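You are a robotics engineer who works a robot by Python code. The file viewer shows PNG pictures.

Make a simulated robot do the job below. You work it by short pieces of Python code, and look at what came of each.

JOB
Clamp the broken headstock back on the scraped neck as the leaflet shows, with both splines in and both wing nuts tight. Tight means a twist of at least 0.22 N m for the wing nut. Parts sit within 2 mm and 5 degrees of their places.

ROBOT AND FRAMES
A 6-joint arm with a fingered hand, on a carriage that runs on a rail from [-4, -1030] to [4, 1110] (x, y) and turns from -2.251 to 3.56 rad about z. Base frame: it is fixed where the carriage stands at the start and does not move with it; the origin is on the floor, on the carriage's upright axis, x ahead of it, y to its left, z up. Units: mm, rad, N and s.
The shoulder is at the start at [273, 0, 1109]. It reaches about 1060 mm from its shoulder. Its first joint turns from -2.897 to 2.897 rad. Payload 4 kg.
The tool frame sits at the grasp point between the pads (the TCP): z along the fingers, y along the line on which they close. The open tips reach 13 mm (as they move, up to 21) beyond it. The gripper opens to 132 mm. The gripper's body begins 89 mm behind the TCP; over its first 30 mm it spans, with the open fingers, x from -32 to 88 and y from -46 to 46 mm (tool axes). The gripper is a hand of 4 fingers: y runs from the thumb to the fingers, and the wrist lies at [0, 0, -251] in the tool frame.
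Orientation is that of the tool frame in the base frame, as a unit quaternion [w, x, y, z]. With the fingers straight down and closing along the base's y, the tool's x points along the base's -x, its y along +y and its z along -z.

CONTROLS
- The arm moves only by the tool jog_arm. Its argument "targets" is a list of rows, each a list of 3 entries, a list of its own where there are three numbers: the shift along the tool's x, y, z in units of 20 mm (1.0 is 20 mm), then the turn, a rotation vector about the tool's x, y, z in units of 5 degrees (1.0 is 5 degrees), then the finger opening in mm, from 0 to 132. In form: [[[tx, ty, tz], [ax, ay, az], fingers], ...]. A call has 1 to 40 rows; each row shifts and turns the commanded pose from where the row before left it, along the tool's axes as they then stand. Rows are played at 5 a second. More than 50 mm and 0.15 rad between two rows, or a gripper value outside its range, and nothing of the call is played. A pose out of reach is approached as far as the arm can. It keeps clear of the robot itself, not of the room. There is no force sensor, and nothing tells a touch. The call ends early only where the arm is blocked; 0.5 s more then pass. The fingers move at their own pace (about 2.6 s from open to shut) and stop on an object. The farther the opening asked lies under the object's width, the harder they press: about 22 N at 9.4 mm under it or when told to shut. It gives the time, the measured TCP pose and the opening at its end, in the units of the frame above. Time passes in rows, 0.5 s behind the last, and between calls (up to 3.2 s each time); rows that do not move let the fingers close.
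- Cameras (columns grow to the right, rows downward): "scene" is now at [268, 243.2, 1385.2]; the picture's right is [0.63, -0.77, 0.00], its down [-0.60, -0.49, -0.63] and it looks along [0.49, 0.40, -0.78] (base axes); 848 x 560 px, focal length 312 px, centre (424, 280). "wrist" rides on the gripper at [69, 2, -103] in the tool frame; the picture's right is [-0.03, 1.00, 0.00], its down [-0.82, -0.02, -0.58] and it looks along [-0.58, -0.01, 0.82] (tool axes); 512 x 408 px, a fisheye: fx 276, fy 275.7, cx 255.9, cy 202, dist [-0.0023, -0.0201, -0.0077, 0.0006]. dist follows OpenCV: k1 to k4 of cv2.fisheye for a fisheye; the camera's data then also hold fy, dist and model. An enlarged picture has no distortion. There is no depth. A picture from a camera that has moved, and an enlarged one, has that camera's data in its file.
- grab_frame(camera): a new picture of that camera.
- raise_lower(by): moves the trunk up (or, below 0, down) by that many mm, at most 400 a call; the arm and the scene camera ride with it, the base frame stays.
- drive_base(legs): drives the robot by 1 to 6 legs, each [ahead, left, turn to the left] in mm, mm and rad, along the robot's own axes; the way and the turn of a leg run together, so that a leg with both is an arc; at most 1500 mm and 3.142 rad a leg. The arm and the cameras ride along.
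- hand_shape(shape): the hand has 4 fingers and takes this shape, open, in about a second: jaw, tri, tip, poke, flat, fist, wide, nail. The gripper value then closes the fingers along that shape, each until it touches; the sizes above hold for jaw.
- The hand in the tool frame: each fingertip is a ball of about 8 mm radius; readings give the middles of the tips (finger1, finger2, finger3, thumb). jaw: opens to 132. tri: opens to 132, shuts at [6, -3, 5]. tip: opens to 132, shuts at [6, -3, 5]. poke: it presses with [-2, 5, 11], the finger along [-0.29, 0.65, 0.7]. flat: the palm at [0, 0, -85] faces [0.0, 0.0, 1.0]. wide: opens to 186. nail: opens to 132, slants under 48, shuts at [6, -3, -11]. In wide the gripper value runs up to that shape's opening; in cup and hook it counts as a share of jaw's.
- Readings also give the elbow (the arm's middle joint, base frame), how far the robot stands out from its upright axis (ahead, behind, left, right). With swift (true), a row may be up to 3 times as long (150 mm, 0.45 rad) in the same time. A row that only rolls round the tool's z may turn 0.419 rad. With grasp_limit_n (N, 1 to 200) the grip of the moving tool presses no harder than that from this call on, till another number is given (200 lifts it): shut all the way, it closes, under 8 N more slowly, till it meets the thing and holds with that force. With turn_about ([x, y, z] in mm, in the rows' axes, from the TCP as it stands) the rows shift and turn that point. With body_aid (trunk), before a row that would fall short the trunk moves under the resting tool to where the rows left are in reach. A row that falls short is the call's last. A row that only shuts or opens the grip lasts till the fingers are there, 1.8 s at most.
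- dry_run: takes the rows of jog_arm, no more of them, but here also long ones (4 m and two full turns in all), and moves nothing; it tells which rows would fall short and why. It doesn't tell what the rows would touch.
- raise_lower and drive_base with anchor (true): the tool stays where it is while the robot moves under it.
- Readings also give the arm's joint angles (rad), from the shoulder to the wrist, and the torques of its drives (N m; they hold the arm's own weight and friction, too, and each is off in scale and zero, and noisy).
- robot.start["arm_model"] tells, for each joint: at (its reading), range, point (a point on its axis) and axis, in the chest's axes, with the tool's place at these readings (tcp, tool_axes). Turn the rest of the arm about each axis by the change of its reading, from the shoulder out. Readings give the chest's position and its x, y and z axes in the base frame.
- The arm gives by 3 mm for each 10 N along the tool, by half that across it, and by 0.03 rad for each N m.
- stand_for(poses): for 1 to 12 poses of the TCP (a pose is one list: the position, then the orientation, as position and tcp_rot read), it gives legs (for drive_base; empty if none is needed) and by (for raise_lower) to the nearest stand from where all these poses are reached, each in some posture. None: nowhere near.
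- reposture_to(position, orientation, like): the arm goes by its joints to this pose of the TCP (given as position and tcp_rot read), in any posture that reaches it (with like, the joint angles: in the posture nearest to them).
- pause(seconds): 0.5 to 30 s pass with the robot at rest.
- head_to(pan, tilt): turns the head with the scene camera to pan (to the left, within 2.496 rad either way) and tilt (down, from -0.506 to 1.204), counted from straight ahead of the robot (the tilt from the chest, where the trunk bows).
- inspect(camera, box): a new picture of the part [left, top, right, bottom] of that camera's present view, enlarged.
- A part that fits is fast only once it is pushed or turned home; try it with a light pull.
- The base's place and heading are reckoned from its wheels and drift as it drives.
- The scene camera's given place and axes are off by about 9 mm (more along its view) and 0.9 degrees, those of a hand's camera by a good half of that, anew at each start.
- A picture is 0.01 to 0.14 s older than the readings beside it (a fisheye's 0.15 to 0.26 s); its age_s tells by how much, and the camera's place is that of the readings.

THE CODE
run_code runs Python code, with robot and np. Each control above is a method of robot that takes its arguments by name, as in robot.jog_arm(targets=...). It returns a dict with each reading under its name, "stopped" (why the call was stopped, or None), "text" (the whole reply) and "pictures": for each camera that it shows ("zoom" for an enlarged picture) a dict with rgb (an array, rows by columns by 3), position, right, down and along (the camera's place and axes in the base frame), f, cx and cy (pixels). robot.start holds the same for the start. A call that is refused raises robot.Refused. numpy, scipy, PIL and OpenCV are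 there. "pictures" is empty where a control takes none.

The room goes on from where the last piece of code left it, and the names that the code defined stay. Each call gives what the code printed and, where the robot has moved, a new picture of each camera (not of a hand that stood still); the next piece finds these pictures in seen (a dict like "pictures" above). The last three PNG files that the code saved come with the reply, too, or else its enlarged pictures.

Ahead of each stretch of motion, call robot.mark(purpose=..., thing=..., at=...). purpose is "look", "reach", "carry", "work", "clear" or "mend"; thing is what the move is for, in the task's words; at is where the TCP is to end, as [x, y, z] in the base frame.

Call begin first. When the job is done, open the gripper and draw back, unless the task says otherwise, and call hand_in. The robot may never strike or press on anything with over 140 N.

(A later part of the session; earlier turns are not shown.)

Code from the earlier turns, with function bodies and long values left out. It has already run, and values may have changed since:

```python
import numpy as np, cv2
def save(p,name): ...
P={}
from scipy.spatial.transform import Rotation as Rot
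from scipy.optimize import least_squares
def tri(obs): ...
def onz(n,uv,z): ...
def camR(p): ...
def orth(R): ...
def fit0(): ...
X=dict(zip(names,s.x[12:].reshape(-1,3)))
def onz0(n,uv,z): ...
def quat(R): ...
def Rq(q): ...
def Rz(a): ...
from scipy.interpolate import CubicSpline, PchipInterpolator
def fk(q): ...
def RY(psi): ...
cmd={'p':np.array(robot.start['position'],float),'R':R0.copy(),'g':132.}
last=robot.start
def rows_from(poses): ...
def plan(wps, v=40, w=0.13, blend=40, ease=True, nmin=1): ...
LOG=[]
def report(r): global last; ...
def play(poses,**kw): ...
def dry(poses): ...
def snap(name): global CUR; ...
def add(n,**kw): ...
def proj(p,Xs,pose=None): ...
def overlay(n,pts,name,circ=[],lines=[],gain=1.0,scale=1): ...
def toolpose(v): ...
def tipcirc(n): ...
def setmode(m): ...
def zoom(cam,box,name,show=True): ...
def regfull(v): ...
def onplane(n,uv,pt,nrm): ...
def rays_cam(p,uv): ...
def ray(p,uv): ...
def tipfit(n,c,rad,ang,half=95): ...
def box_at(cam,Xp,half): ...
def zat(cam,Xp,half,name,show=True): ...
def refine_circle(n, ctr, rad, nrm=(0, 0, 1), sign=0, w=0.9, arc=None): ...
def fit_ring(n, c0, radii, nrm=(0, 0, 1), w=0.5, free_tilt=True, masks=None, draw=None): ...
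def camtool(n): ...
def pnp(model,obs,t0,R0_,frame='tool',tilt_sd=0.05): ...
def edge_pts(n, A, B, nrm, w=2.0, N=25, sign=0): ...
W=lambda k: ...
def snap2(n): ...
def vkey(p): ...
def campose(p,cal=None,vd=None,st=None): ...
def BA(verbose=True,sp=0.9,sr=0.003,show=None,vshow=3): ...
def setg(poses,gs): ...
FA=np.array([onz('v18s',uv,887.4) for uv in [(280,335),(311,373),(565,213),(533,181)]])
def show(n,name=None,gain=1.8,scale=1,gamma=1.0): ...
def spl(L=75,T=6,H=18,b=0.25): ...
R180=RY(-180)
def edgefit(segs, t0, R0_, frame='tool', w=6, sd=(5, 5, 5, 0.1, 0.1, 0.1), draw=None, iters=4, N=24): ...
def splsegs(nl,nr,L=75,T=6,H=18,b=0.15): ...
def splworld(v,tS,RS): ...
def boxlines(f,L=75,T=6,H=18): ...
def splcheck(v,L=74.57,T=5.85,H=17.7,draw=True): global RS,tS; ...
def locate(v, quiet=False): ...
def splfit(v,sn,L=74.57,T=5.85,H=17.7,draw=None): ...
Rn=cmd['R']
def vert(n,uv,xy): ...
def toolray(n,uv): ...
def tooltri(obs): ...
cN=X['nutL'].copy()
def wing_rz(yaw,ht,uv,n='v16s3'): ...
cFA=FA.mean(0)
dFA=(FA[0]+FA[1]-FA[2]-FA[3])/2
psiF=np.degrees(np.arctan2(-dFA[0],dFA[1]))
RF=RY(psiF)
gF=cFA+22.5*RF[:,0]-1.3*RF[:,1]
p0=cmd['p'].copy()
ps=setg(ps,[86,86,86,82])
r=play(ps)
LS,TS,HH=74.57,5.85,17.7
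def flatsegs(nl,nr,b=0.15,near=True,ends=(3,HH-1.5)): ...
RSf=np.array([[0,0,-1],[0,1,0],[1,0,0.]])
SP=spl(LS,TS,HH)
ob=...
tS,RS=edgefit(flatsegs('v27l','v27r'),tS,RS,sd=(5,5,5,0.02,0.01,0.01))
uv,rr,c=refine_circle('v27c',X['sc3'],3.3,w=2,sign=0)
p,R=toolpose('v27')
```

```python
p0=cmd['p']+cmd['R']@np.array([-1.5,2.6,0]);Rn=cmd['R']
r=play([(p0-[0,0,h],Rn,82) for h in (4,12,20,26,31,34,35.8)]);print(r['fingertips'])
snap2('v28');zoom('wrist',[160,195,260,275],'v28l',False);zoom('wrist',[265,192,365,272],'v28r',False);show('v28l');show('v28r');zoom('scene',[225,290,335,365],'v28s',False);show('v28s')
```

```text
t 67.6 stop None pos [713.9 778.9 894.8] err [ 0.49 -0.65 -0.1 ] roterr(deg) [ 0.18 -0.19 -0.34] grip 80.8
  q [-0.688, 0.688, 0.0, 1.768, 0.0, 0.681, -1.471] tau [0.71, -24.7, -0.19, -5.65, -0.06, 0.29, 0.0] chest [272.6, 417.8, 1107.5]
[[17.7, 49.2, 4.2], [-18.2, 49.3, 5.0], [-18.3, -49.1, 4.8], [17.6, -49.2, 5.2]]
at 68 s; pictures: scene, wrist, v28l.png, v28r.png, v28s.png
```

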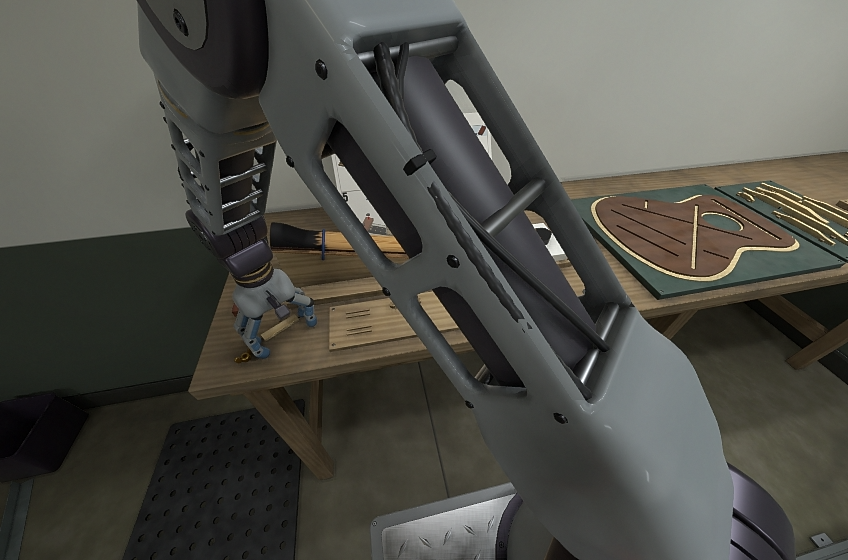

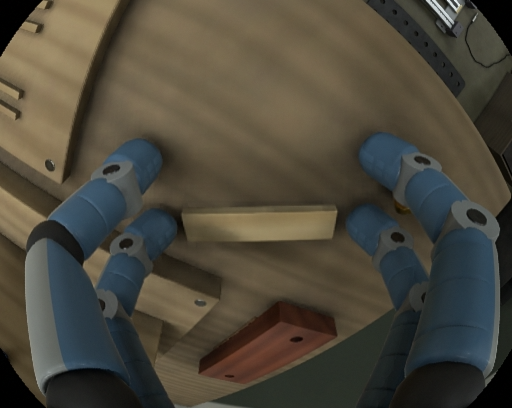

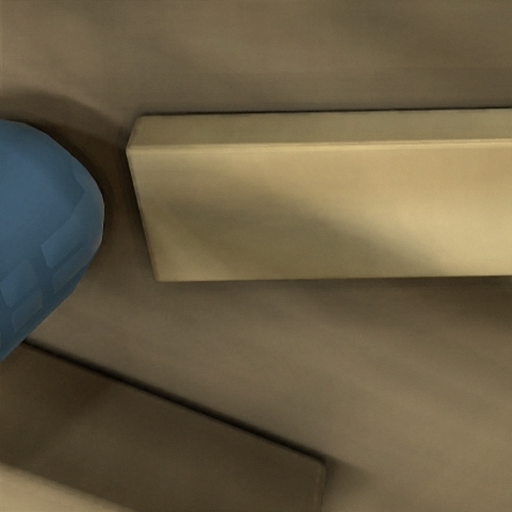

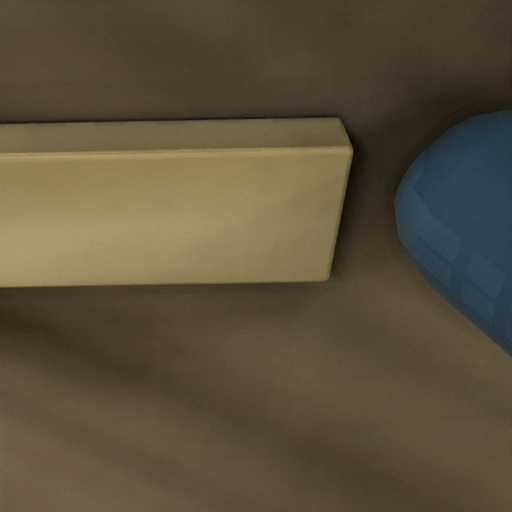

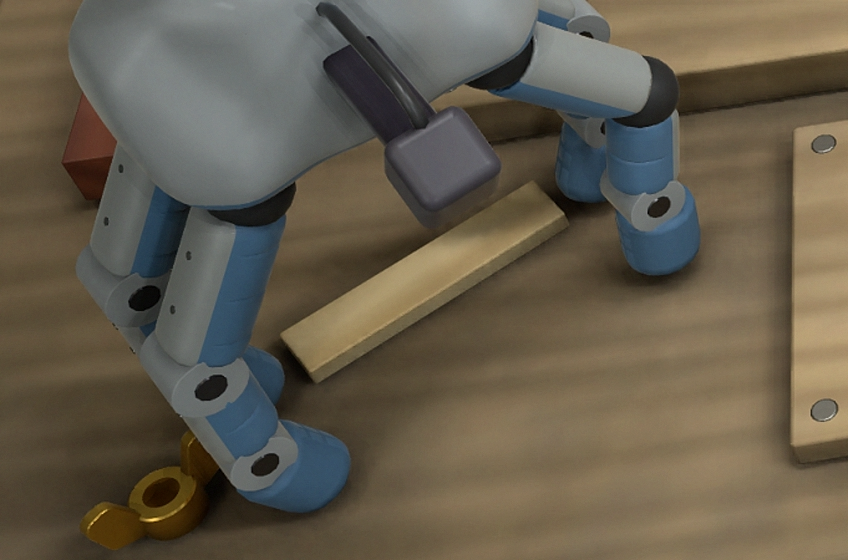

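```python
ob=[('flt','v28l',(126,151)),('flb','v28l',(155,281)),('nlt','v28l',(137,116)),('frt','v28r',(353,149)),('frb','v28r',(329,281)),('nrt','v28r',(339,117))]
tS,RS=pnp(SP,ob,[-14,0,10],RSf,tilt_sd=0.01)
tS,RS=edgefit(flatsegs('v28l','v28r'),tS,RS,sd=(5,5,5,0.02,0.01,0.01));print('rel rot',np.degrees(Rot.from_matrix(RS@RSf.T).as_rotvec()))
for L in LOG[-8:]: print(L['joint angles'],L['joint torques'])
```

```text
pnp t [-12.38  -0.22   9.84] drot [-0.2  -0.25 -0.14] rms px 0.65 sd [0.11 0.12 0.13 0.3  0.4  0.4 ]
edgefit t [-12.72  -0.19  10.09] rot [ -0.12 -89.41  -0.21] per-edge [0.0, 0.0, 0.0, -0.0, 0.0, 0.0]
rel rot [ 0.05  0.59 -0.21]
[-0.49, 0.361, 0.0, 2.213, -0.012, 0.567, 1.948] [-0.62, -17.95, -0.08, -5.85, -0.13, -0.09, 0.05]
[0.182, 0.607, 0.0, 1.688, 0.002, 0.845, 1.386] [-0.27, -24.87, -0.18, -8.31, -0.1, 0.09, 0.03]
[0.185, 0.625, 0.0, 1.679, 0.002, 0.838, 1.391] [0.02, -26.19, -0.1, -7.47, 0.0, -0.06, 0.01]
[0.185, 0.62, 0.0, 1.686, 0.002, 0.833, 1.391] [-0.08, -25.69, -0.09, -7.88, -0.02, 0.02, 0.02]
[0.187, 0.625, 0.0, 1.689, 0.002, 0.827, 1.389] [-0.25, -25.85, -0.04, -7.57, -0.03, 0.02, 0.0]
[0.187, 0.63, 0.0, 1.691, 0.002, 0.82, 1.389] [-0.08, -25.36, -0.12, -7.56, -0.01, 0.03, 0.01]
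[-0.684, 0.628, 0.0, 1.766, -0.002, 0.744, -1.477] [0.24, -25.43, -0.11, -6.83, 0.03, -0.01, -0.01]
[-0.688, 0.688, 0.0, 1.768, 0.0, 0.681, -1.471] [0.71, -24.7, -0.19, -5.65, -0.06, 0.29, 0.0]
at 68 s; pictures: none, as the robot has not moved
```

```python
p0=cmd['p']+cmd['R']@np.array([1.2,0,0])
r=play([(p0,Rn,82),(p0,Rn,60)]+[(p0,Rn,60)]*3,grasp_limit_n=7);print(r['fingertips'])
def flatcheck(v,ends=(9,HH-1.5)):
    global tS,RS
    snap2(v);zoom('wrist',[160,195,260,275],v+'l',False);zoom('wrist',[265,192,365,272],v+'r',False);show(v+'l');show(v+'r')
    tS,RS=edgefit(flatsegs(v+'l',v+'r',ends=ends),tS,RS,w=12,sd=(5,5,5,0.05,0.03,0.03));print('rel rot',np.degrees(Rot.from_matrix(RS@RSf.T).as_rotvec()))
flatcheck('v29');zat('scene',cFA,22,'v29s',False);show('v29s')
```

```text
t 69.5 stop None pos [712.8 779.4 896.8] err [0.39 0.52 1.9 ] roterr(deg) [ 0.46 -0.34 -0.23] grip 59.9
  q [-0.686, 0.681, 0.0, 1.775, 0.003, 0.679, -1.475] tau [-0.37, -22.66, -0.01, -4.8, 0.1, 0.03, -0.06] chest [272.5, 417.7, 1107.5]
[[17.8, 37.6, 6.7], [-18.0, 38.4, 4.5], [-17.8, -39.2, 4.5], [17.3, -38.1, 4.7]]
edgefit t [-12.3    0.31   9.81] rot [  0.59 -86.21  -0.11] per-edge [0.1, -0.0, -0.1, 0.0, 0.1, -0.0]
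rel rot [0.45 3.79 0.31]
at 70 s; pictures: scene, wrist, v29l.png, v29r.png, v29s.png
```

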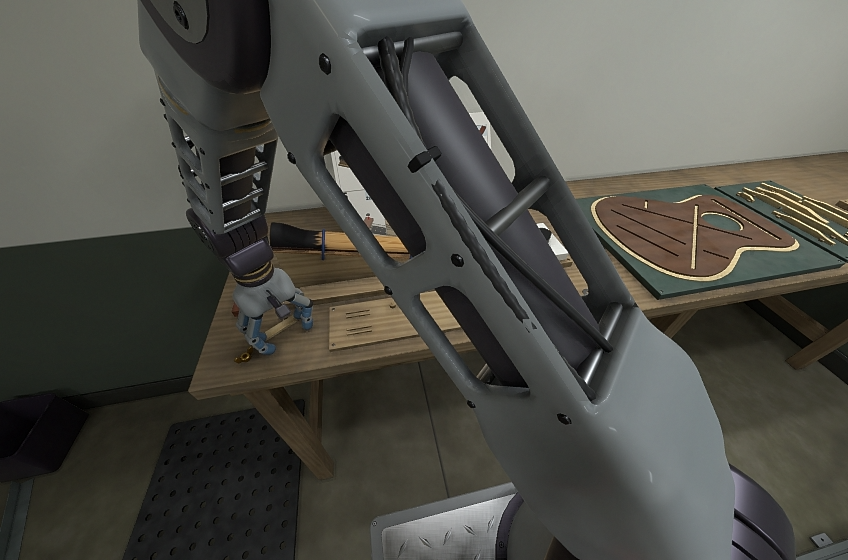

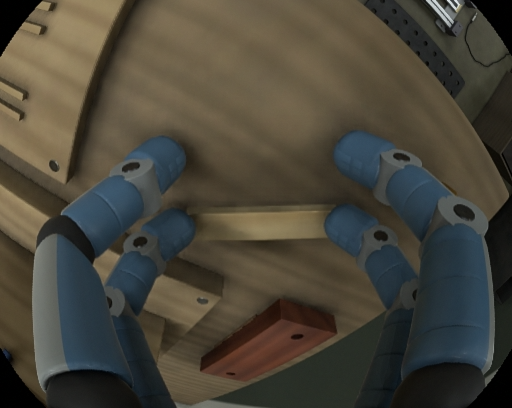

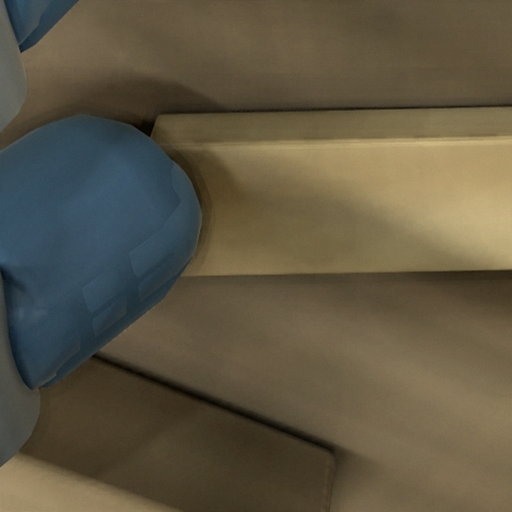

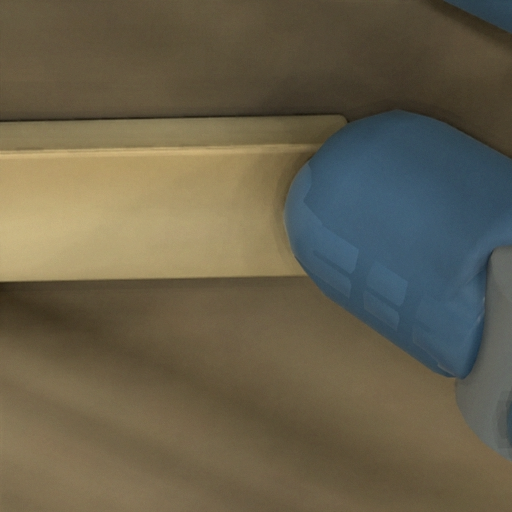

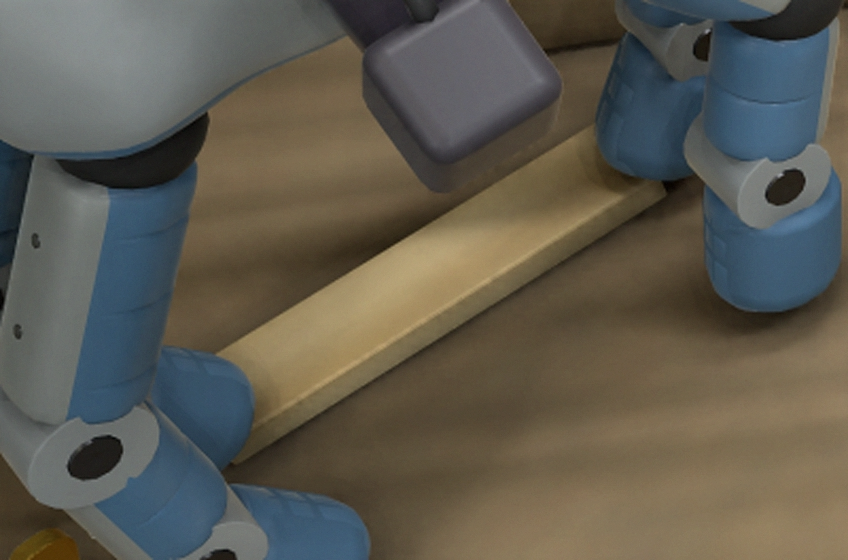

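```python
r=play([(p0,Rn,48)]+[(p0,Rn,48)]*2);print(r['fingertips'])
snap2('v30');zoom('wrist',[160,195,260,275],'v30l',False);zoom('wrist',[265,192,365,272],'v30r',False);show('v30l');show('v30r');zat('scene',cFA,22,'v30s',False);show('v30s')
```

```text
t 71.4 stop None pos [713.6 779.  898.4] err [1.19 0.12 3.5 ] roterr(deg) [ 0.31 -0.62 -0.34] grip 50.7
  q [-0.688, 0.679, 0.0, 1.775, -0.005, 0.679, -1.468] tau [-0.5, -21.25, -0.02, -4.62, 0.05, 0.07, 0.03] chest [272.4, 417.7, 1107.5]
[[18.4, 31.6, 4.6], [-17.5, 37.3, 6.0], [-17.7, -36.9, 5.6], [18.6, -31.7, 5.6]]
at 71 s; pictures: scene, wrist, v30l.png, v30r.png, v30s.png
```

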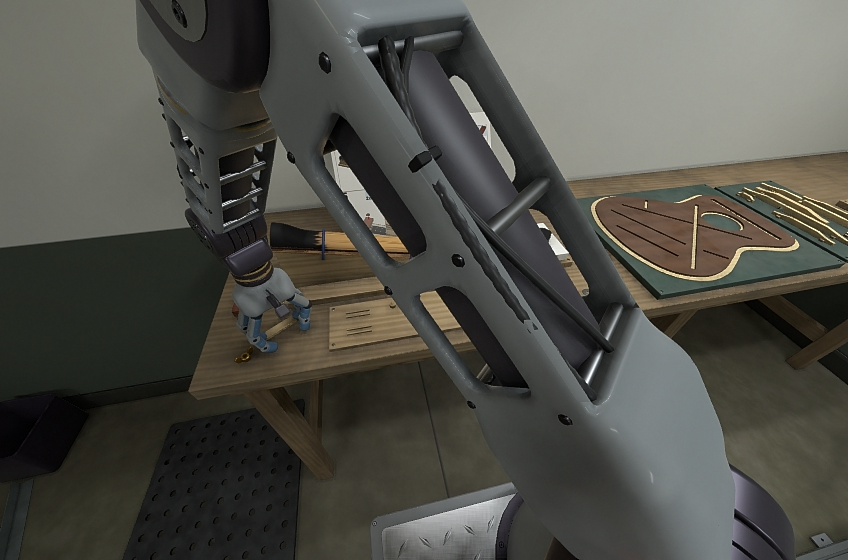

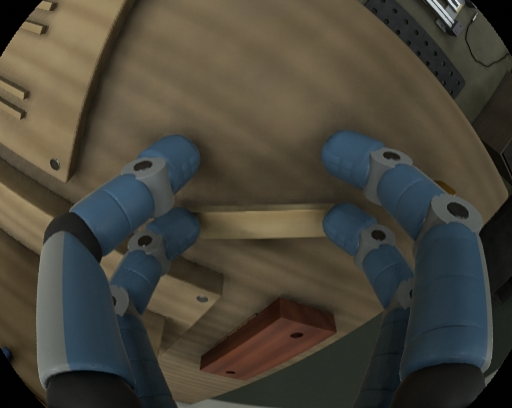

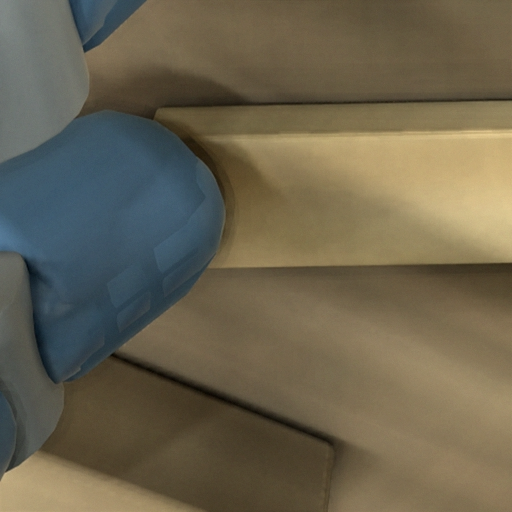

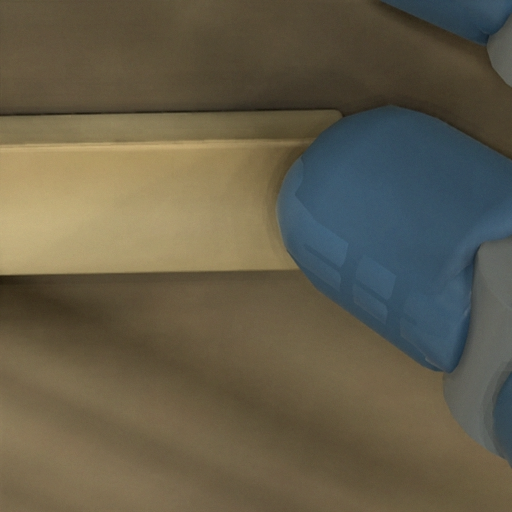

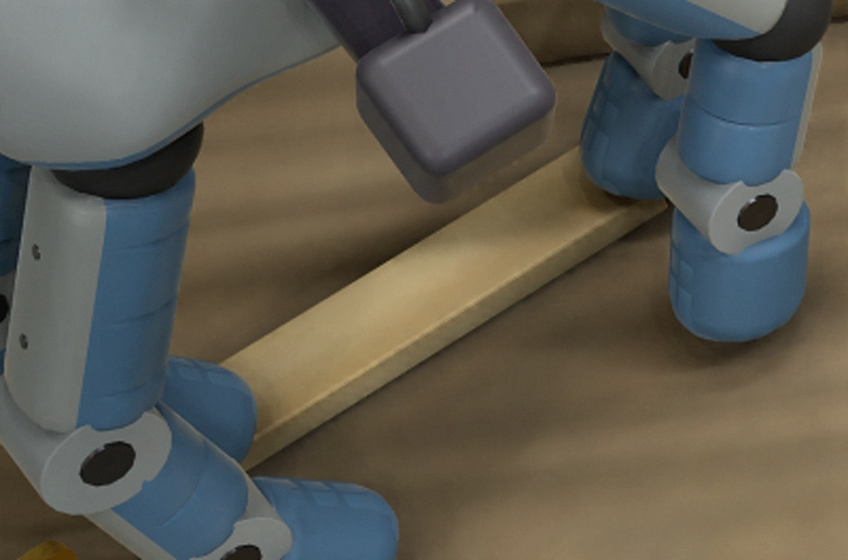

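```python
p0=cmd['p'].copy()
r=play([(p0+[0,0,h],Rn,48) for h in (3,7,12,15)]);print(r['fingertips'])
snap2('v31');zoom('wrist',[160,175,360,275],'v31a',False);show('v31a');zat('scene',cFA,22,'v31s',False);show('v31s')
```

```text
t 72.9 stop None pos [713.2 780.5 910.3] err [0.79 1.62 0.4 ] roterr(deg) [ 0.03 -0.11 -0.23] grip 50.9
  q [-0.689, 0.66, 0.0, 1.768, 0.0, 0.71, -1.47] tau [0.08, -26.0, -0.13, -6.96, 0.01, 0.03, -0.03] chest [272.6, 417.8, 1107.5]
[[18.4, 31.6, 4.6], [-17.5, 37.3, 6.0], [-17.7, -36.9, 5.6], [18.6, -31.7, 5.6]]
at 73 s; pictures: scene, wrist, v31a.png, v31s.png
```

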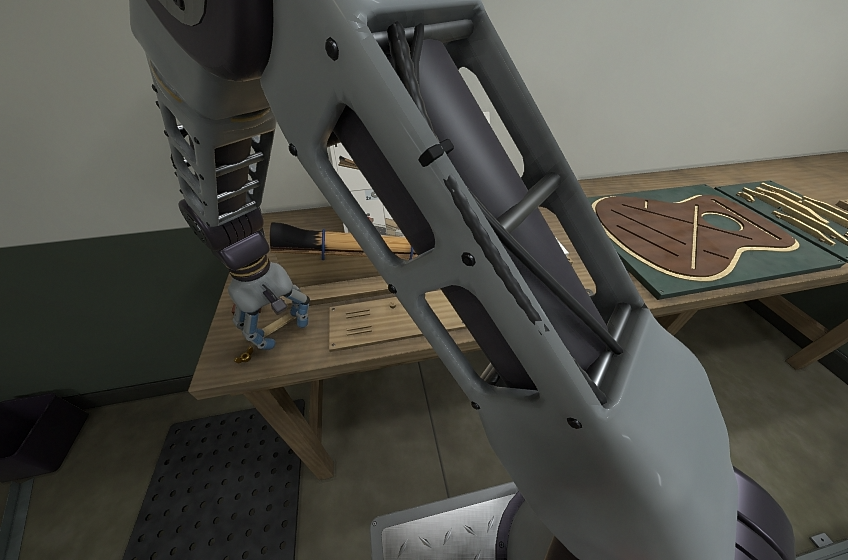

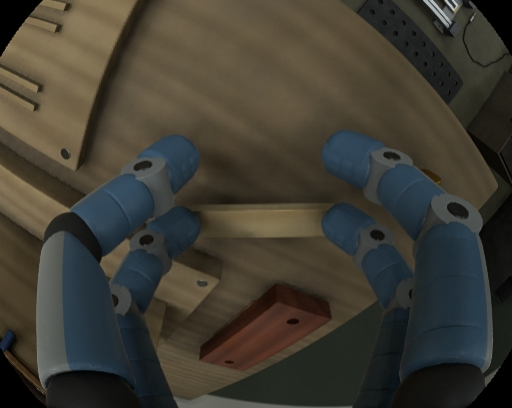

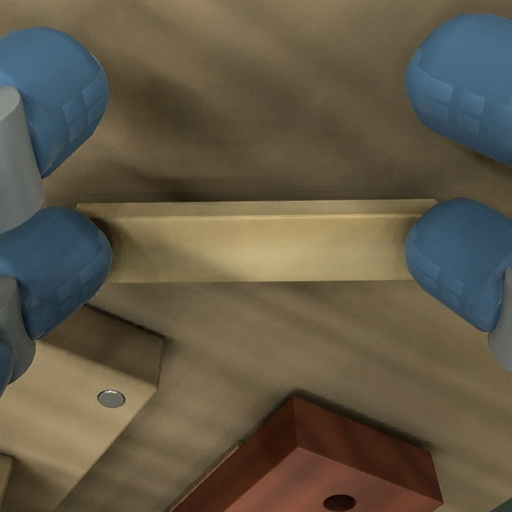

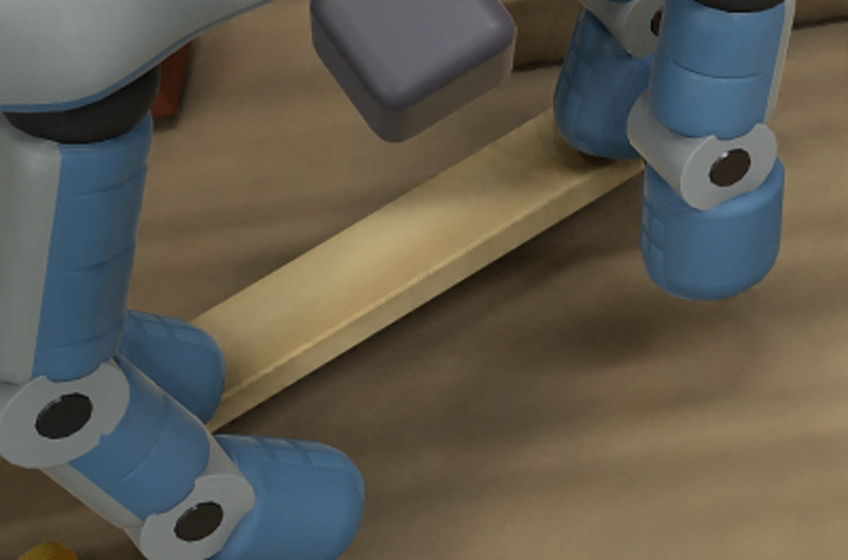

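```python
zoom('wrist',[175,190,265,260],'v31l',False);zoom('wrist',[260,188,350,258],'v31r',False);show('v31l');show('v31r')
def flatsegs2(nl,nr,b=0.15):
    a=TS/2-b;l=LS/2-b;S=[]
    for n,sg in((nl,-1),(nr,1)):
        S+=[(n,(-a,sg*(l-8),HH-b),(-a,sg*3,HH-b)),(n,(a,sg*(l-3),b),(a,sg*3,b))]
    return S
CH=np.array([272.6,417.8,1107.5])
def ik(p,R,q0):
    idx=[0,1,3,4,5,6];q=np.array(q0,float)
    def f(x):
        q[idx]=x;t,Rr=fk(q);return np.r_[t+CH+FKOFF-p,Rot.from_matrix(Rr@R.T).as_rotvec()*300]
    s=least_squares(f,q[idx].copy());q[idx]=s.x;return q.copy(),np.linalg.norm(s.fun)
FKOFF=np.zeros(3);FKOFF=cmd['p']-(fk(last['joint angles'])[0]+CH);print(FKOFF)
RHZ=np.array([[0,0,1],[0,-1,0],[1,0,0.]])
q1,e=ik(np.array([832.6,311.4,975]),RHZ,[0.3,0.6,0,2.4,0,-1.3,1.57]);print(q1,e)
q2,e=ik(np.array([800,311.4,1040]),RHZ,q1);print(q2,e)
```

```text
[ 0.67 -0.67  1.29]
[ 0.33  0.87  0.    2.44 -0.34 -1.73  1.52] 4.011332262692958e-13
[ 0.37  0.66  0.    2.58 -0.37 -1.66  1.53] 4.395784214701463e-12
at 73 s; pictures: v31l.png, v31r.png
```

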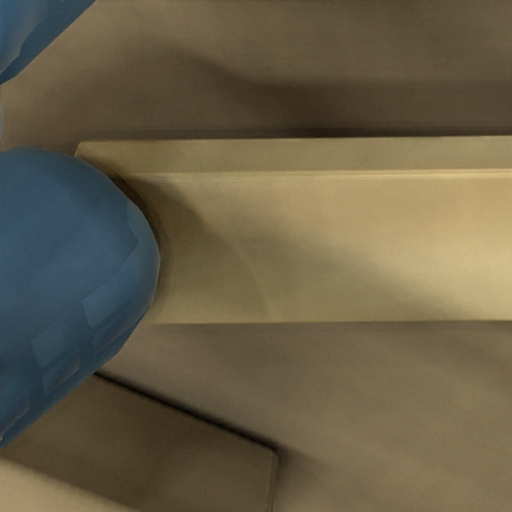

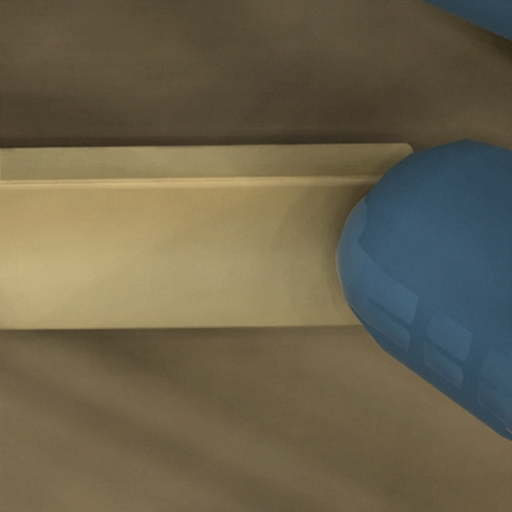

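```python
def flatfit(v,cl,cr,t0,R0_,draw=None):
    global tS,RS
    a=TS/2-0.15;l=LS/2-0.15
    # corners fix depth and length position; long edges fix the rest
    tS,RS=t0,R0_
    for it in range(3):
        S=flatsegs2(v+'l',v+'r')+[(n,(-a,sg*(l-8),0.15),(-a,sg*3,0.15)) for n,sg in((v+'l',-1),(v+'r',1))]+[(n,(a-0.6,sg*l,0.15),(a-1.7,sg*l,0.15)) for n,sg in((v+'l',-1),(v+'r',1))]
        tS,RS=edgefit(S,tS,RS,w=5,sd=(5,5,5,0.2,0.05,0.05),draw=draw if it==2 else None)
    print('rel rot',np.degrees(Rot.from_matrix(RS@RSf.T).as_rotvec()),'foot',tS+RS@[0,0,HH])
def longpnp(v,pts):
    # pts: corner pixels and pixels on the three long edges
    def f(x):
        R=Rot.from_rotvec(x[3:]).as_matrix()@RSf;r=[]
        for k,n,uv in pts:
            if k in SP: r+=list(proj(P[n],x[:3]+R@np.array(SP[k]),camtool(n))[0]-uv)
            else:
                A,B=proj(P[n],np.array([x[:3]+R@np.array(SP[k[0]+c+k[1]]) for c in 'lr']),camtool(n));d=(B-A)/np.linalg.norm(B-A);r.append(np.cross(d,np.array(uv)-A))
        return np.r_[r,x[3:]/[0.05,0.3,0.05]]
    s=least_squares(f,[-12,0,12,0,0,0],x_scale=[1,1,1,.02,.02,.02]);print(s.x[:3],np.degrees(s.x[3:]),np.round(s.fun,1));return s.x[:3],Rot.from_rotvec(s.x[3:]).as_matrix()@RSf
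t0,R0_=longpnp('v31',[('nlt','v31l',(80,142)),('nrt','v31r',(410,143)),('nt','v31l',(500,136)),('nt','v31r',(10,148)),('ft','v31l',(140,175)),('ft','v31l',(500,172)),('ft','v31r',(10,183)),('ft','v31r',(370,178)),('fb','v31l',(160,323)),('fb','v31l',(500,320)),('fb','v31r',(10,329)),('fb','v31r',(350,325))])
tS,RS=t0,R0_;print('foot',tS+RS@[0,0,HH])
def planar(p,theta,j7,q0):
    def f(x):
        t,R=fk([x[0],x[1],0,x[2],0,x[3],j7]);return np.r_[t+CH+FKOFF-p,(x[1]+x[2]+x[3]-(np.pi-np.radians(theta)))*300]
    s=least_squares(f,[q0[0],q0[1],q0[3],q0[5]]);x=s.x;return np.array([x[0],x[1],0,x[2],0,x[3],j7])
def Rtilt(theta): return Rot.from_rotvec([0,-np.radians(theta),0]).as_matrix()@R180
def jpath(qs,v=30,w=0.14,g=48):
    qs=np.array(qs);PP=[fk(q) for q in qs]
    c=np.r_[0,np.cumsum([max(np.linalg.norm(b[0]-a[0])/v,Rot.from_matrix(a[1].T@b[1]).magnitude()/w) for a,b in zip(PP[:-1],PP[1:])])]
    sp=PchipInterpolator(c,qs);u=np.linspace(0,c[-1],600);F=[fk(sp(t)) for t in u]
    L=np.r_[0,np.cumsum([max(np.linalg.norm(b[0]-a[0])/v,Rot.from_matrix(a[1].T@b[1]).magnitude()/w) for a,b in zip(F[:-1],F[1:])])]
    n=int(np.ceil(L[-1]+2.0));wt=np.ones(n);wt[0]=wt[-1]=0.33;wt[1]=wt[-2]=0.7;ts=np.interp(np.cumsum(wt)/wt.sum()*L[-1],L,u)
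    Q=[sp(t) for t in ts];return [(fk(q)[0]+CH+FKOFF,fk(q)[1],g) for q in Q],np.array(Q)
qa,_=ik(cmd['p'],cmd['R'],last['joint angles'])
qb=planar(np.array([712,765,985]),0,-1.35,qa);qc=planar(np.array([725,540,1045]),32,0.5,qb)
qd,_=ik(np.array([805,318,1030]),Rtilt(62),[0.3,0.5,0,2.4,-0.3,-0.9,1.5]);qe,_=ik(np.array([829,311.4,1003]),Rtilt(82),qd);qf,_=ik(np.array([832,311.4,982]),RHZ,qe)
ps,Q=jpath([qa,qb,qc,qd,qe,qf],w=0.145);ps[-1]=(np.array([832,311.4,982.]),RHZ,48)
for (p,R,g),q in zip(ps,Q): print(p.round(0),q.round(2),(p+R@(tS+RS@[0,0,HH])).round(0))
dry(ps)
```

```text
[-13.96   0.5   14.03] [-0.65 -0.77  0.04] [-0.  -0.3  0.   0.1 -0.1 -0.4 -0.7  0.9  0.2 -0.2 -0.2  0.5  0.1 -0.2 -0.2 -0.   0. ]
foot [-31.65   0.49  13.79]
[712. 778. 920.] [-0.69  0.65  0.    1.76  0.    0.74 -1.46] [739. 795. 906.]
[711. 774. 940.] [-0.68  0.61  0.    1.76  0.    0.78 -1.44] [738. 791. 926.]
[710. 767. 969.] [-0.68  0.56  0.    1.75  0.    0.84 -1.39] [737. 783. 955.]
[716. 763. 998.] [-0.66  0.51  0.    1.76  0.    0.85 -1.31] [745. 776. 985.]
[ 722.  755. 1023.] [-0.64  0.45  0.    1.78  0.    0.83 -1.19] [ 753.  764. 1012.]
[ 724.  742. 1039.] [-0.62  0.4   0.    1.82  0.    0.8  -1.08] [ 757.  747. 1029.]
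[ 724.  728. 1049.] [-0.6   0.35  0.    1.86  0.    0.77 -0.96] [ 757.  729. 1040.]
[ 723.  712. 1055.] [-0.58  0.31  0.    1.91  0.    0.73 -0.84] [ 756.  709. 1046.]
[ 721.  697. 1058.] [-0.56  0.28  0.    1.97  0.    0.68 -0.72] [ 754.  689. 1050.]
[ 719.  681. 1059.] [-0.53  0.24  0.    2.02  0.    0.63 -0.6 ] [ 750.  669. 1050.]
[ 716.  665. 1059.] [-0.51  0.21  0.    2.07  0.    0.58 -0.48] [ 746.  650. 1050.]
[ 714.  649. 1057.] [-0.48  0.18  0.    2.12  0.    0.53 -0.37] [ 741.  630. 1047.]
[ 712.  634. 1055.] [-0.46  0.16  0.    2.17  0.    0.48 -0.25] [ 736.  612. 1044.]
[ 710.  619. 1052.] [-0.43  0.14  0.    2.22  0.    0.43 -0.13] [ 732.  594. 1041.]
[ 709.  604. 1049.] [-0.41  0.12  0.    2.26  0.    0.37 -0.02] [ 727.  577. 1037.]
[ 709.  590. 1047.] [-0.38  0.1   0.    2.3   0.    0.32  0.1 ] [ 724.  562. 1033.]
[ 711.  576. 1045.] [-0.35  0.09  0.    2.34  0.    0.26  0.21] [ 722.  547. 1030.]
[ 714.  562. 1044.] [-0.32  0.08  0.    2.37  0.    0.2   0.32] [ 722.  533. 1027.]
[ 720.  548. 1044.] [-0.29  0.07  0.    2.39  0.    0.14  0.43] [ 724.  519. 1026.]
[ 729.  534. 1046.] [-0.25  0.07  0.    2.41 -0.    0.09  0.54] [ 730.  506. 1025.]
[ 737.  515. 1046.] [-0.21  0.08  0.    2.42 -0.02  0.03  0.66] [ 735.  489. 1024.]
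[ 746.  493. 1045.] [-0.16  0.09  0.    2.44 -0.04 -0.02  0.79] [ 741.  468. 1021.]
[ 753.  468. 1043.] [-0.1   0.1   0.    2.45 -0.08 -0.08  0.92] [ 746.  446. 1017.]
[ 760.  442. 1040.] [-0.04  0.11  0.    2.46 -0.12 -0.14  1.05] [ 751.  423. 1013.]
[ 766.  415. 1037.] [ 0.02  0.13  0.    2.47 -0.17 -0.21  1.19] [ 756.  399. 1008.]
[ 771.  388. 1033.] [ 0.09  0.16  0.    2.48 -0.22 -0.29  1.32] [ 761.  375. 1003.]
[ 777.  362. 1029.] [ 0.16  0.19  0.    2.49 -0.28 -0.38  1.46] [766. 353. 998.]
[ 784.  338. 1026.] [ 0.23  0.23  0.    2.5  -0.33 -0.51  1.58] [775. 333. 993.]
[ 795.  322. 1027.] [ 0.29  0.29  0.    2.51 -0.37 -0.67  1.67] [789. 320. 992.]
[ 811.  317. 1031.] [ 0.32  0.37  0.    2.51 -0.38 -0.89  1.69] [810. 317. 996.]
[ 825.  313. 1022.] [ 0.33  0.5   0.    2.51 -0.35 -1.15  1.63] [829. 313. 987.]
[ 829.  311. 1004.] [ 0.33  0.66  0.    2.5  -0.33 -1.44  1.56] [838. 311. 971.]
[831. 311. 990.] [ 0.33  0.79  0.    2.47 -0.33 -1.63  1.53] [844. 311. 958.]
[832. 311. 982.] [ 0.33  0.85  0.    2.45 -0.34 -1.72  1.52] [846. 311. 950.]
34 rows: every row is in reach
fingertips at the last pose, as now bent (base frame): [[837.0, 279.0, 1000.0], [838.0, 274.0, 964.0], [838.0, 348.0, 964.0], [837.0, 343.0, 1000.0]]
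at 73 s; pictures: scene, wrist
```

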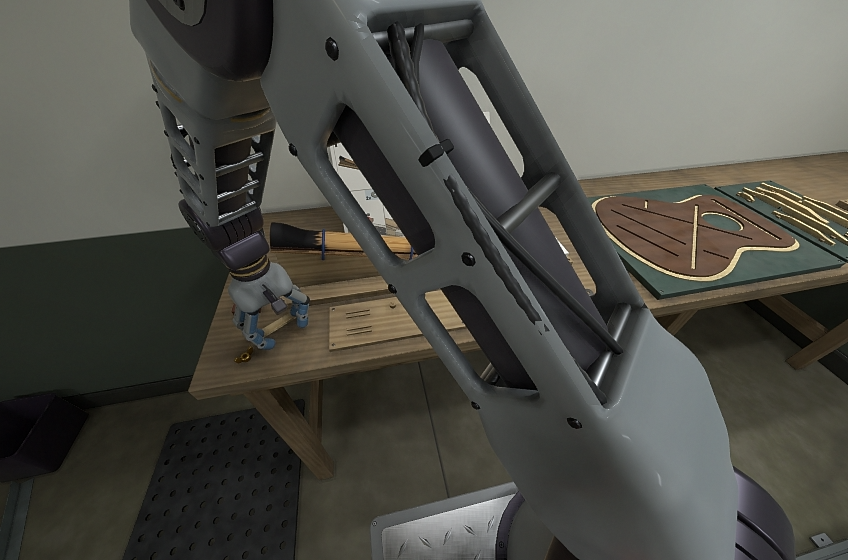

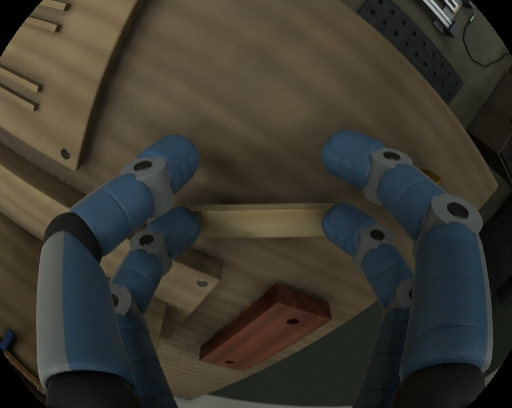

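```python
qd,_=ik(np.array([806,316,1037]),Rtilt(60),qd);qe,_=ik(np.array([829,311.6,1005]),Rtilt(82),qd);pf=np.array([831.0,311.8,977]);qf,_=ik(pf,RHZ,qe)
ps,Q=jpath([qa,qb,qc,qd,qe,qf],w=0.14);ps[-1]=(pf,RHZ,48);print(len(ps),Q[:,3].max(),[(p+R@(tS+RS@[0,0,HH])).round(0).tolist() for p,R,g in ps[-9:]]);dry(ps)
robot.mark(purpose='carry',thing='second spline',at=[831.,311.8,965.])
r=play(ps);print(r['fingertips'])
snap2('v32');zoom('wrist',[170,190,270,290],'v32l',False);zoom('wrist',[255,188,355,288],'v32r',False);show('v32l');show('v32r');zat('scene',np.array([845,311,950]),18,'v32s',False);show('v32s',gain=2)
```

```text
36 2.4991008833682335 [[767.0, 360.0, 1008.0], [773.0, 339.0, 1004.0], [783.0, 322.0, 1001.0], [799.0, 315.0, 1002.0], [819.0, 316.0, 1000.0], [834.0, 312.0, 990.0], [838.0, 311.0, 971.0], [843.0, 311.0, 954.0], [845.0, 311.0, 945.0]]
36 rows: every row is in reach
fingertips at the last pose, as now bent (base frame): [[836.0, 280.0, 995.0], [837.0, 274.0, 959.0], [837.0, 348.0, 959.0], [836.0, 344.0, 995.0]]
t 80.6 stop None pos [831.6 312.4 976.6] err [ 0.6  0.6 -0.4] roterr(deg) [-0.08 -0.16 -0.08] grip 50.4
  q [0.33, 0.867, 0.0, 2.449, -0.33, -1.738, 1.513] tau [-0.2, -22.4, -0.21, -0.92, -0.19, -1.3, -0.02] chest [272.6, 417.8, 1107.5]
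[[18.4, 31.6, 4.6], [-17.5, 37.3, 6.0], [-18.0, -35.9, 5.3], [18.6, -31.7, 5.6]]
at 81 s; pictures: scene, wrist, v32l.png, v32r.png, v32s.png
```

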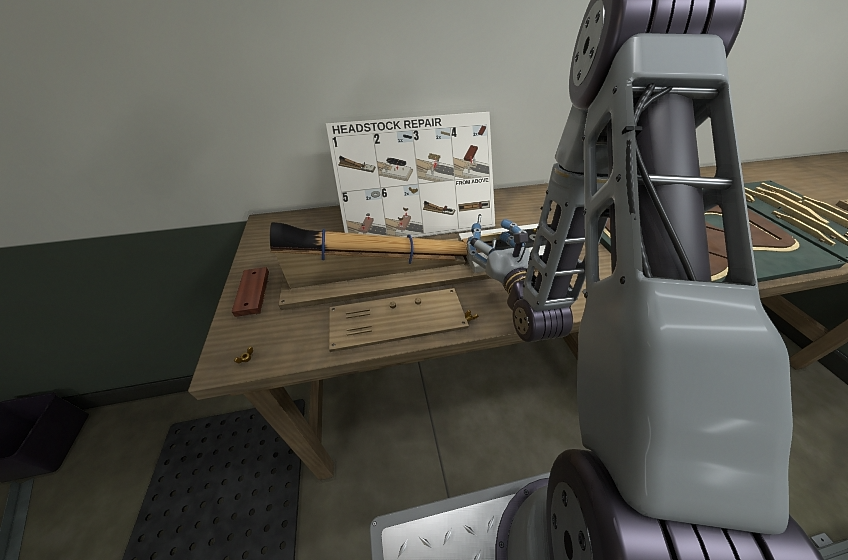

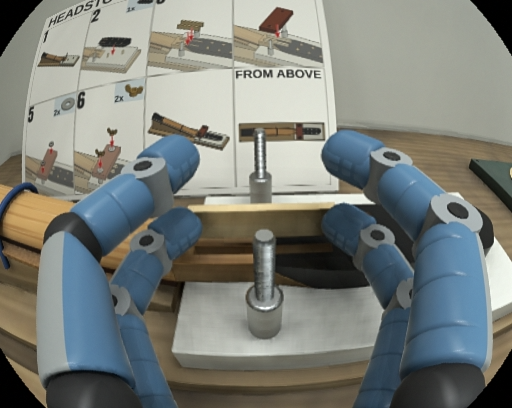

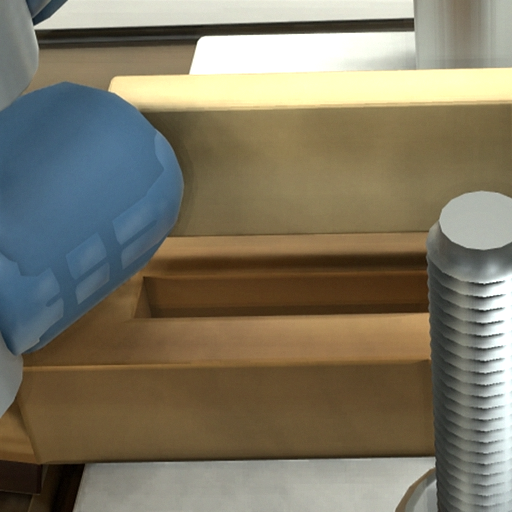

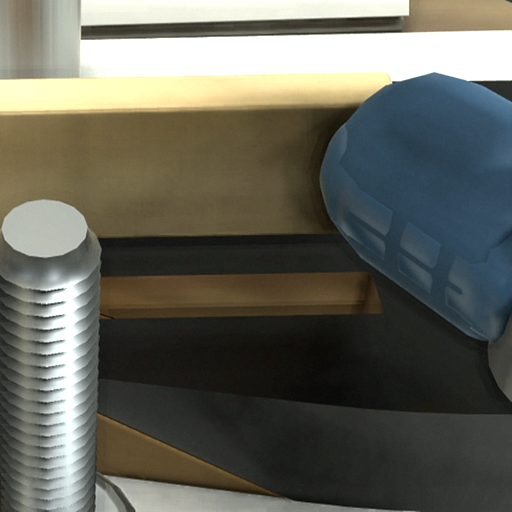

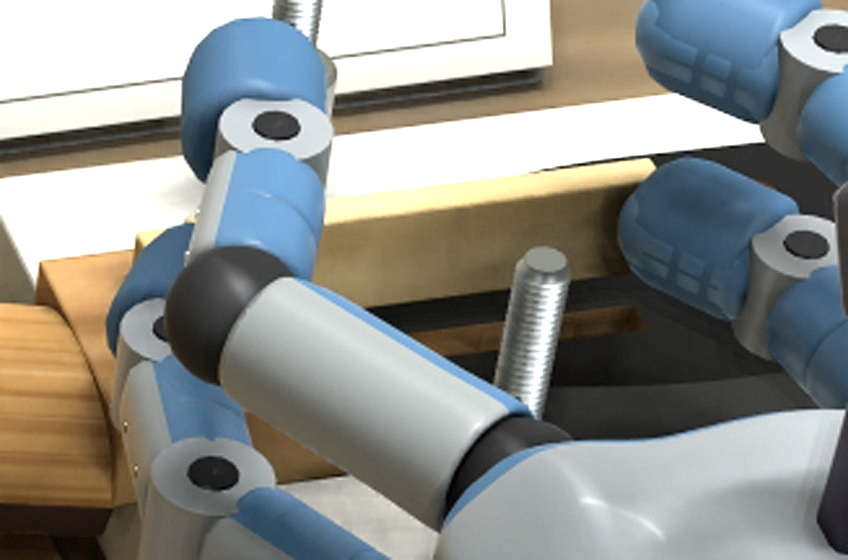

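```python
zoom('wrist',[230,115,290,175],'v32b',False);show('v32b',gain=1.0);show('v32l',gain=1.0,scale=2);show('v32r',gain=1.2,scale=2)
```

```text
at 81 s; pictures: v32b.png, v32l.png, v32r.png
```

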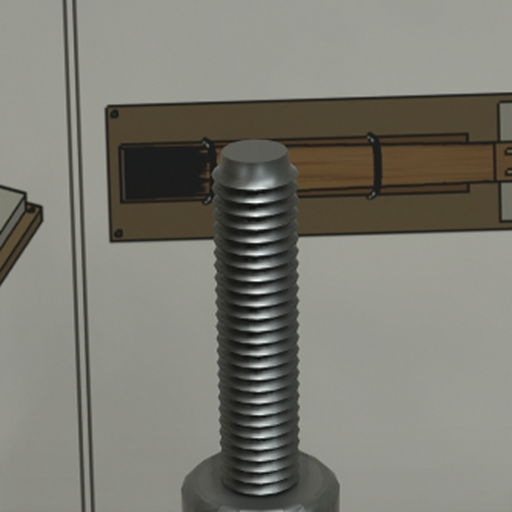

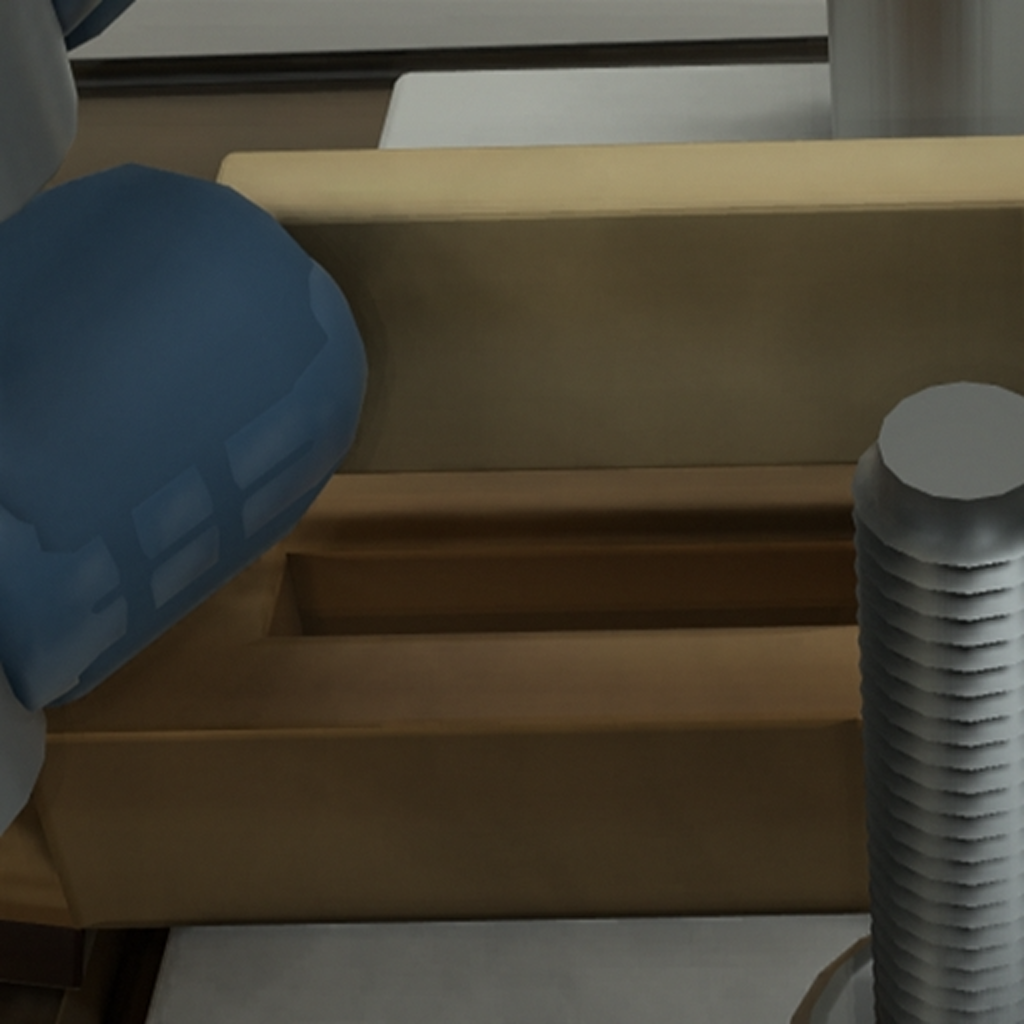

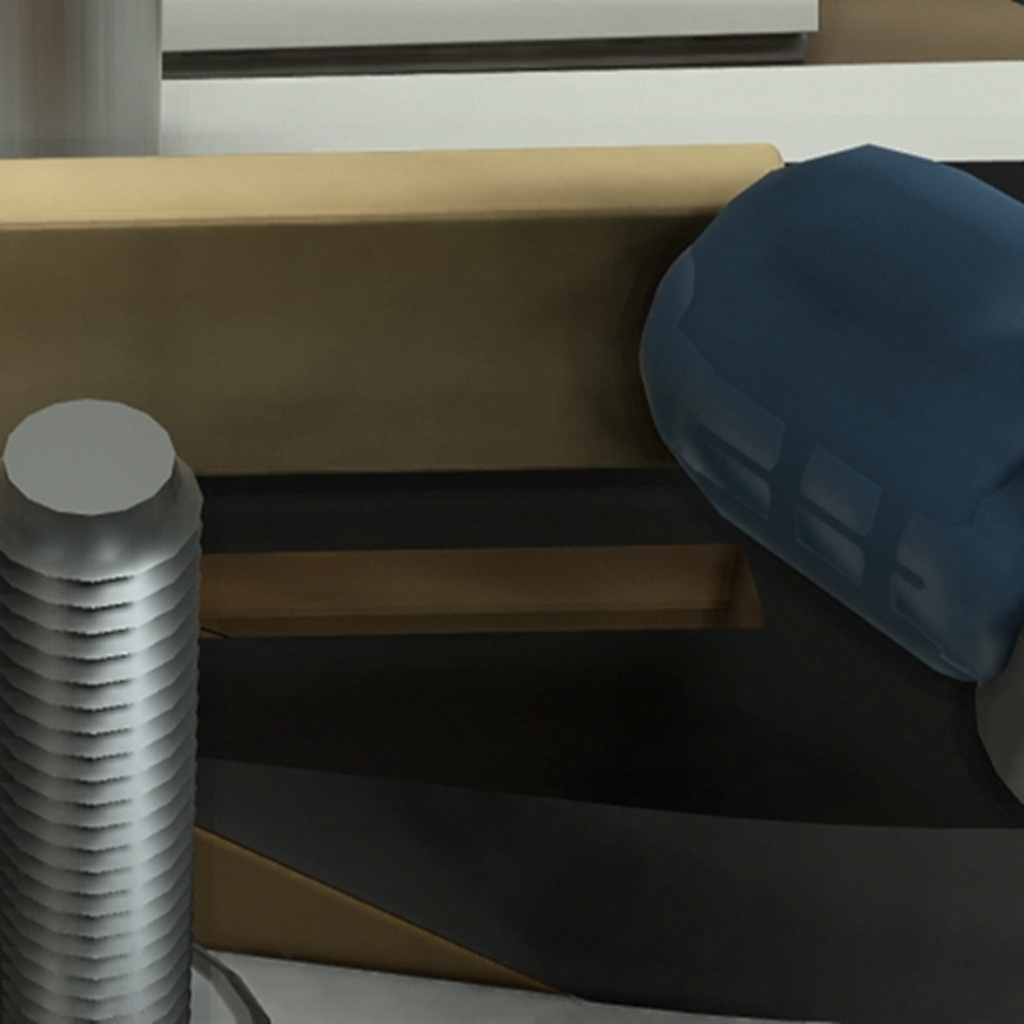

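```python
add('v32l',k1a=(133.5,318.5),k1b=(144,276.5),sF=(482,220),c2=(200,37));add('v32r',m1a=(383,313.5),m1b=(371,271),sF=(44.5,228.5));add('v32b',sB=(254.5,151.5))
locate('v32')
SP=spl(LS,TS,HH,0.15)
def uprightfit(v,pts,sn=None,spts=[]):
    global tS,RS
    p,R=toolpose(v)
    def f(x):
        Rs=R@Rot.from_rotvec(x[3:]).as_matrix()@RSf;t=p+R@x[:3];r=[]
        for k,n,uv in pts:
            if k in SP: r+=list(proj(P[n],t+Rs@np.array(SP[k]))[0]-uv)
            else:
                A,B=proj(P[n],np.array([t+Rs@np.array(SP[k[0]+c+k[1]]) for c in 'lr']));d=(B-A)/np.linalg.norm(B-A);e=np.array(uv)-A;r.append(d[0]*e[1]-d[1]*e[0])
        return np.r_[r,x[3:]/[0.008,0.02,0.008]]
    s=least_squares(f,[-14,0,14,0,0,0],x_scale=[1,1,1,.02,.02,.02]);x=s.x;tS,RS=x[:3],Rot.from_rotvec(x[3:]).as_matrix()@RSf
    print('in hand',x[:3],np.degrees(x[3:]),np.round(s.fun,1));g=lambda m:p+R@(tS+RS@np.array(m,float))
    print('tool',p,'cmd',cmd['p']);print('foot L',g((0,-LS/2,HH)),'foot R',g((0,LS/2,HH)),'top mid',g((0,0,0)));return g
pts=[('nlt','v32l',(113,76.7)),('nrt','v32r',(388,71.5)),('nt','v32l',(500,69)),('nt','v32r',(10,78.5)),('ft','v32l',(150,109.5)),('ft','v32l',(500,103)),('ft','v32r',(10,112)),('ft','v32r',(350,105.5)),('fb','v32l',(175,237)),('fb','v32l',(420,232)),('fb','v32r',(105,237.5)),('fb','v32r',(335,233.5))]
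g=uprightfit('v32',pts)
for k,uv in (('nrt',(652,158)),('nlt',(136,234))): print(k,proj(P['v32s'],g(SP[k]))[0]-uv)
print('ref',proj(P['v32s'],X['sF'])[0]-(545,261),proj(P['v32s'],X['kb2'])[0]-(40,261))
overlay('v32s',[X['sF'],X['m1a'],X['m1b']],'o1',lines=boxlines(g,LS,TS,HH),gain=2)
```

```text
v32 corr [0.75 0.78 1.24] [ 0.22 -0.03  0.15] res {'k1a': [-1.3, -2.3], 'k1b': [-0.2, -1.0], 'sF': [-0.1, 0.4], 'c2': [-0.6, 0.4], 'm1a': [1.5, -2.4], 'm1b': [0.4, 0.7], 'sB': [-0.3, 1.5]}
in hand [-14.53   1.25  14.59] [ 0.01  0.39 -0.06] [-0.3  0.5  0.3  0.8  0.1 -1.9  0.6  1.6 -0.5  0.2  0.2  0.2 -0.   0.6  0.   0.3 -0.1]
tool [832.67 312.98 977.84] cmd [831.  311.8 977. ]
foot L [847.42 349.1  945.71] foot R [847.56 274.53 945.61] top mid [847.31 311.79 963.36]
nrt [-3.82  0.34]
nlt [ 50.56 -15.88]
ref [-1.73 -0.84] [-1.2  -0.05]
at 81 s; pictures: o1.png
```

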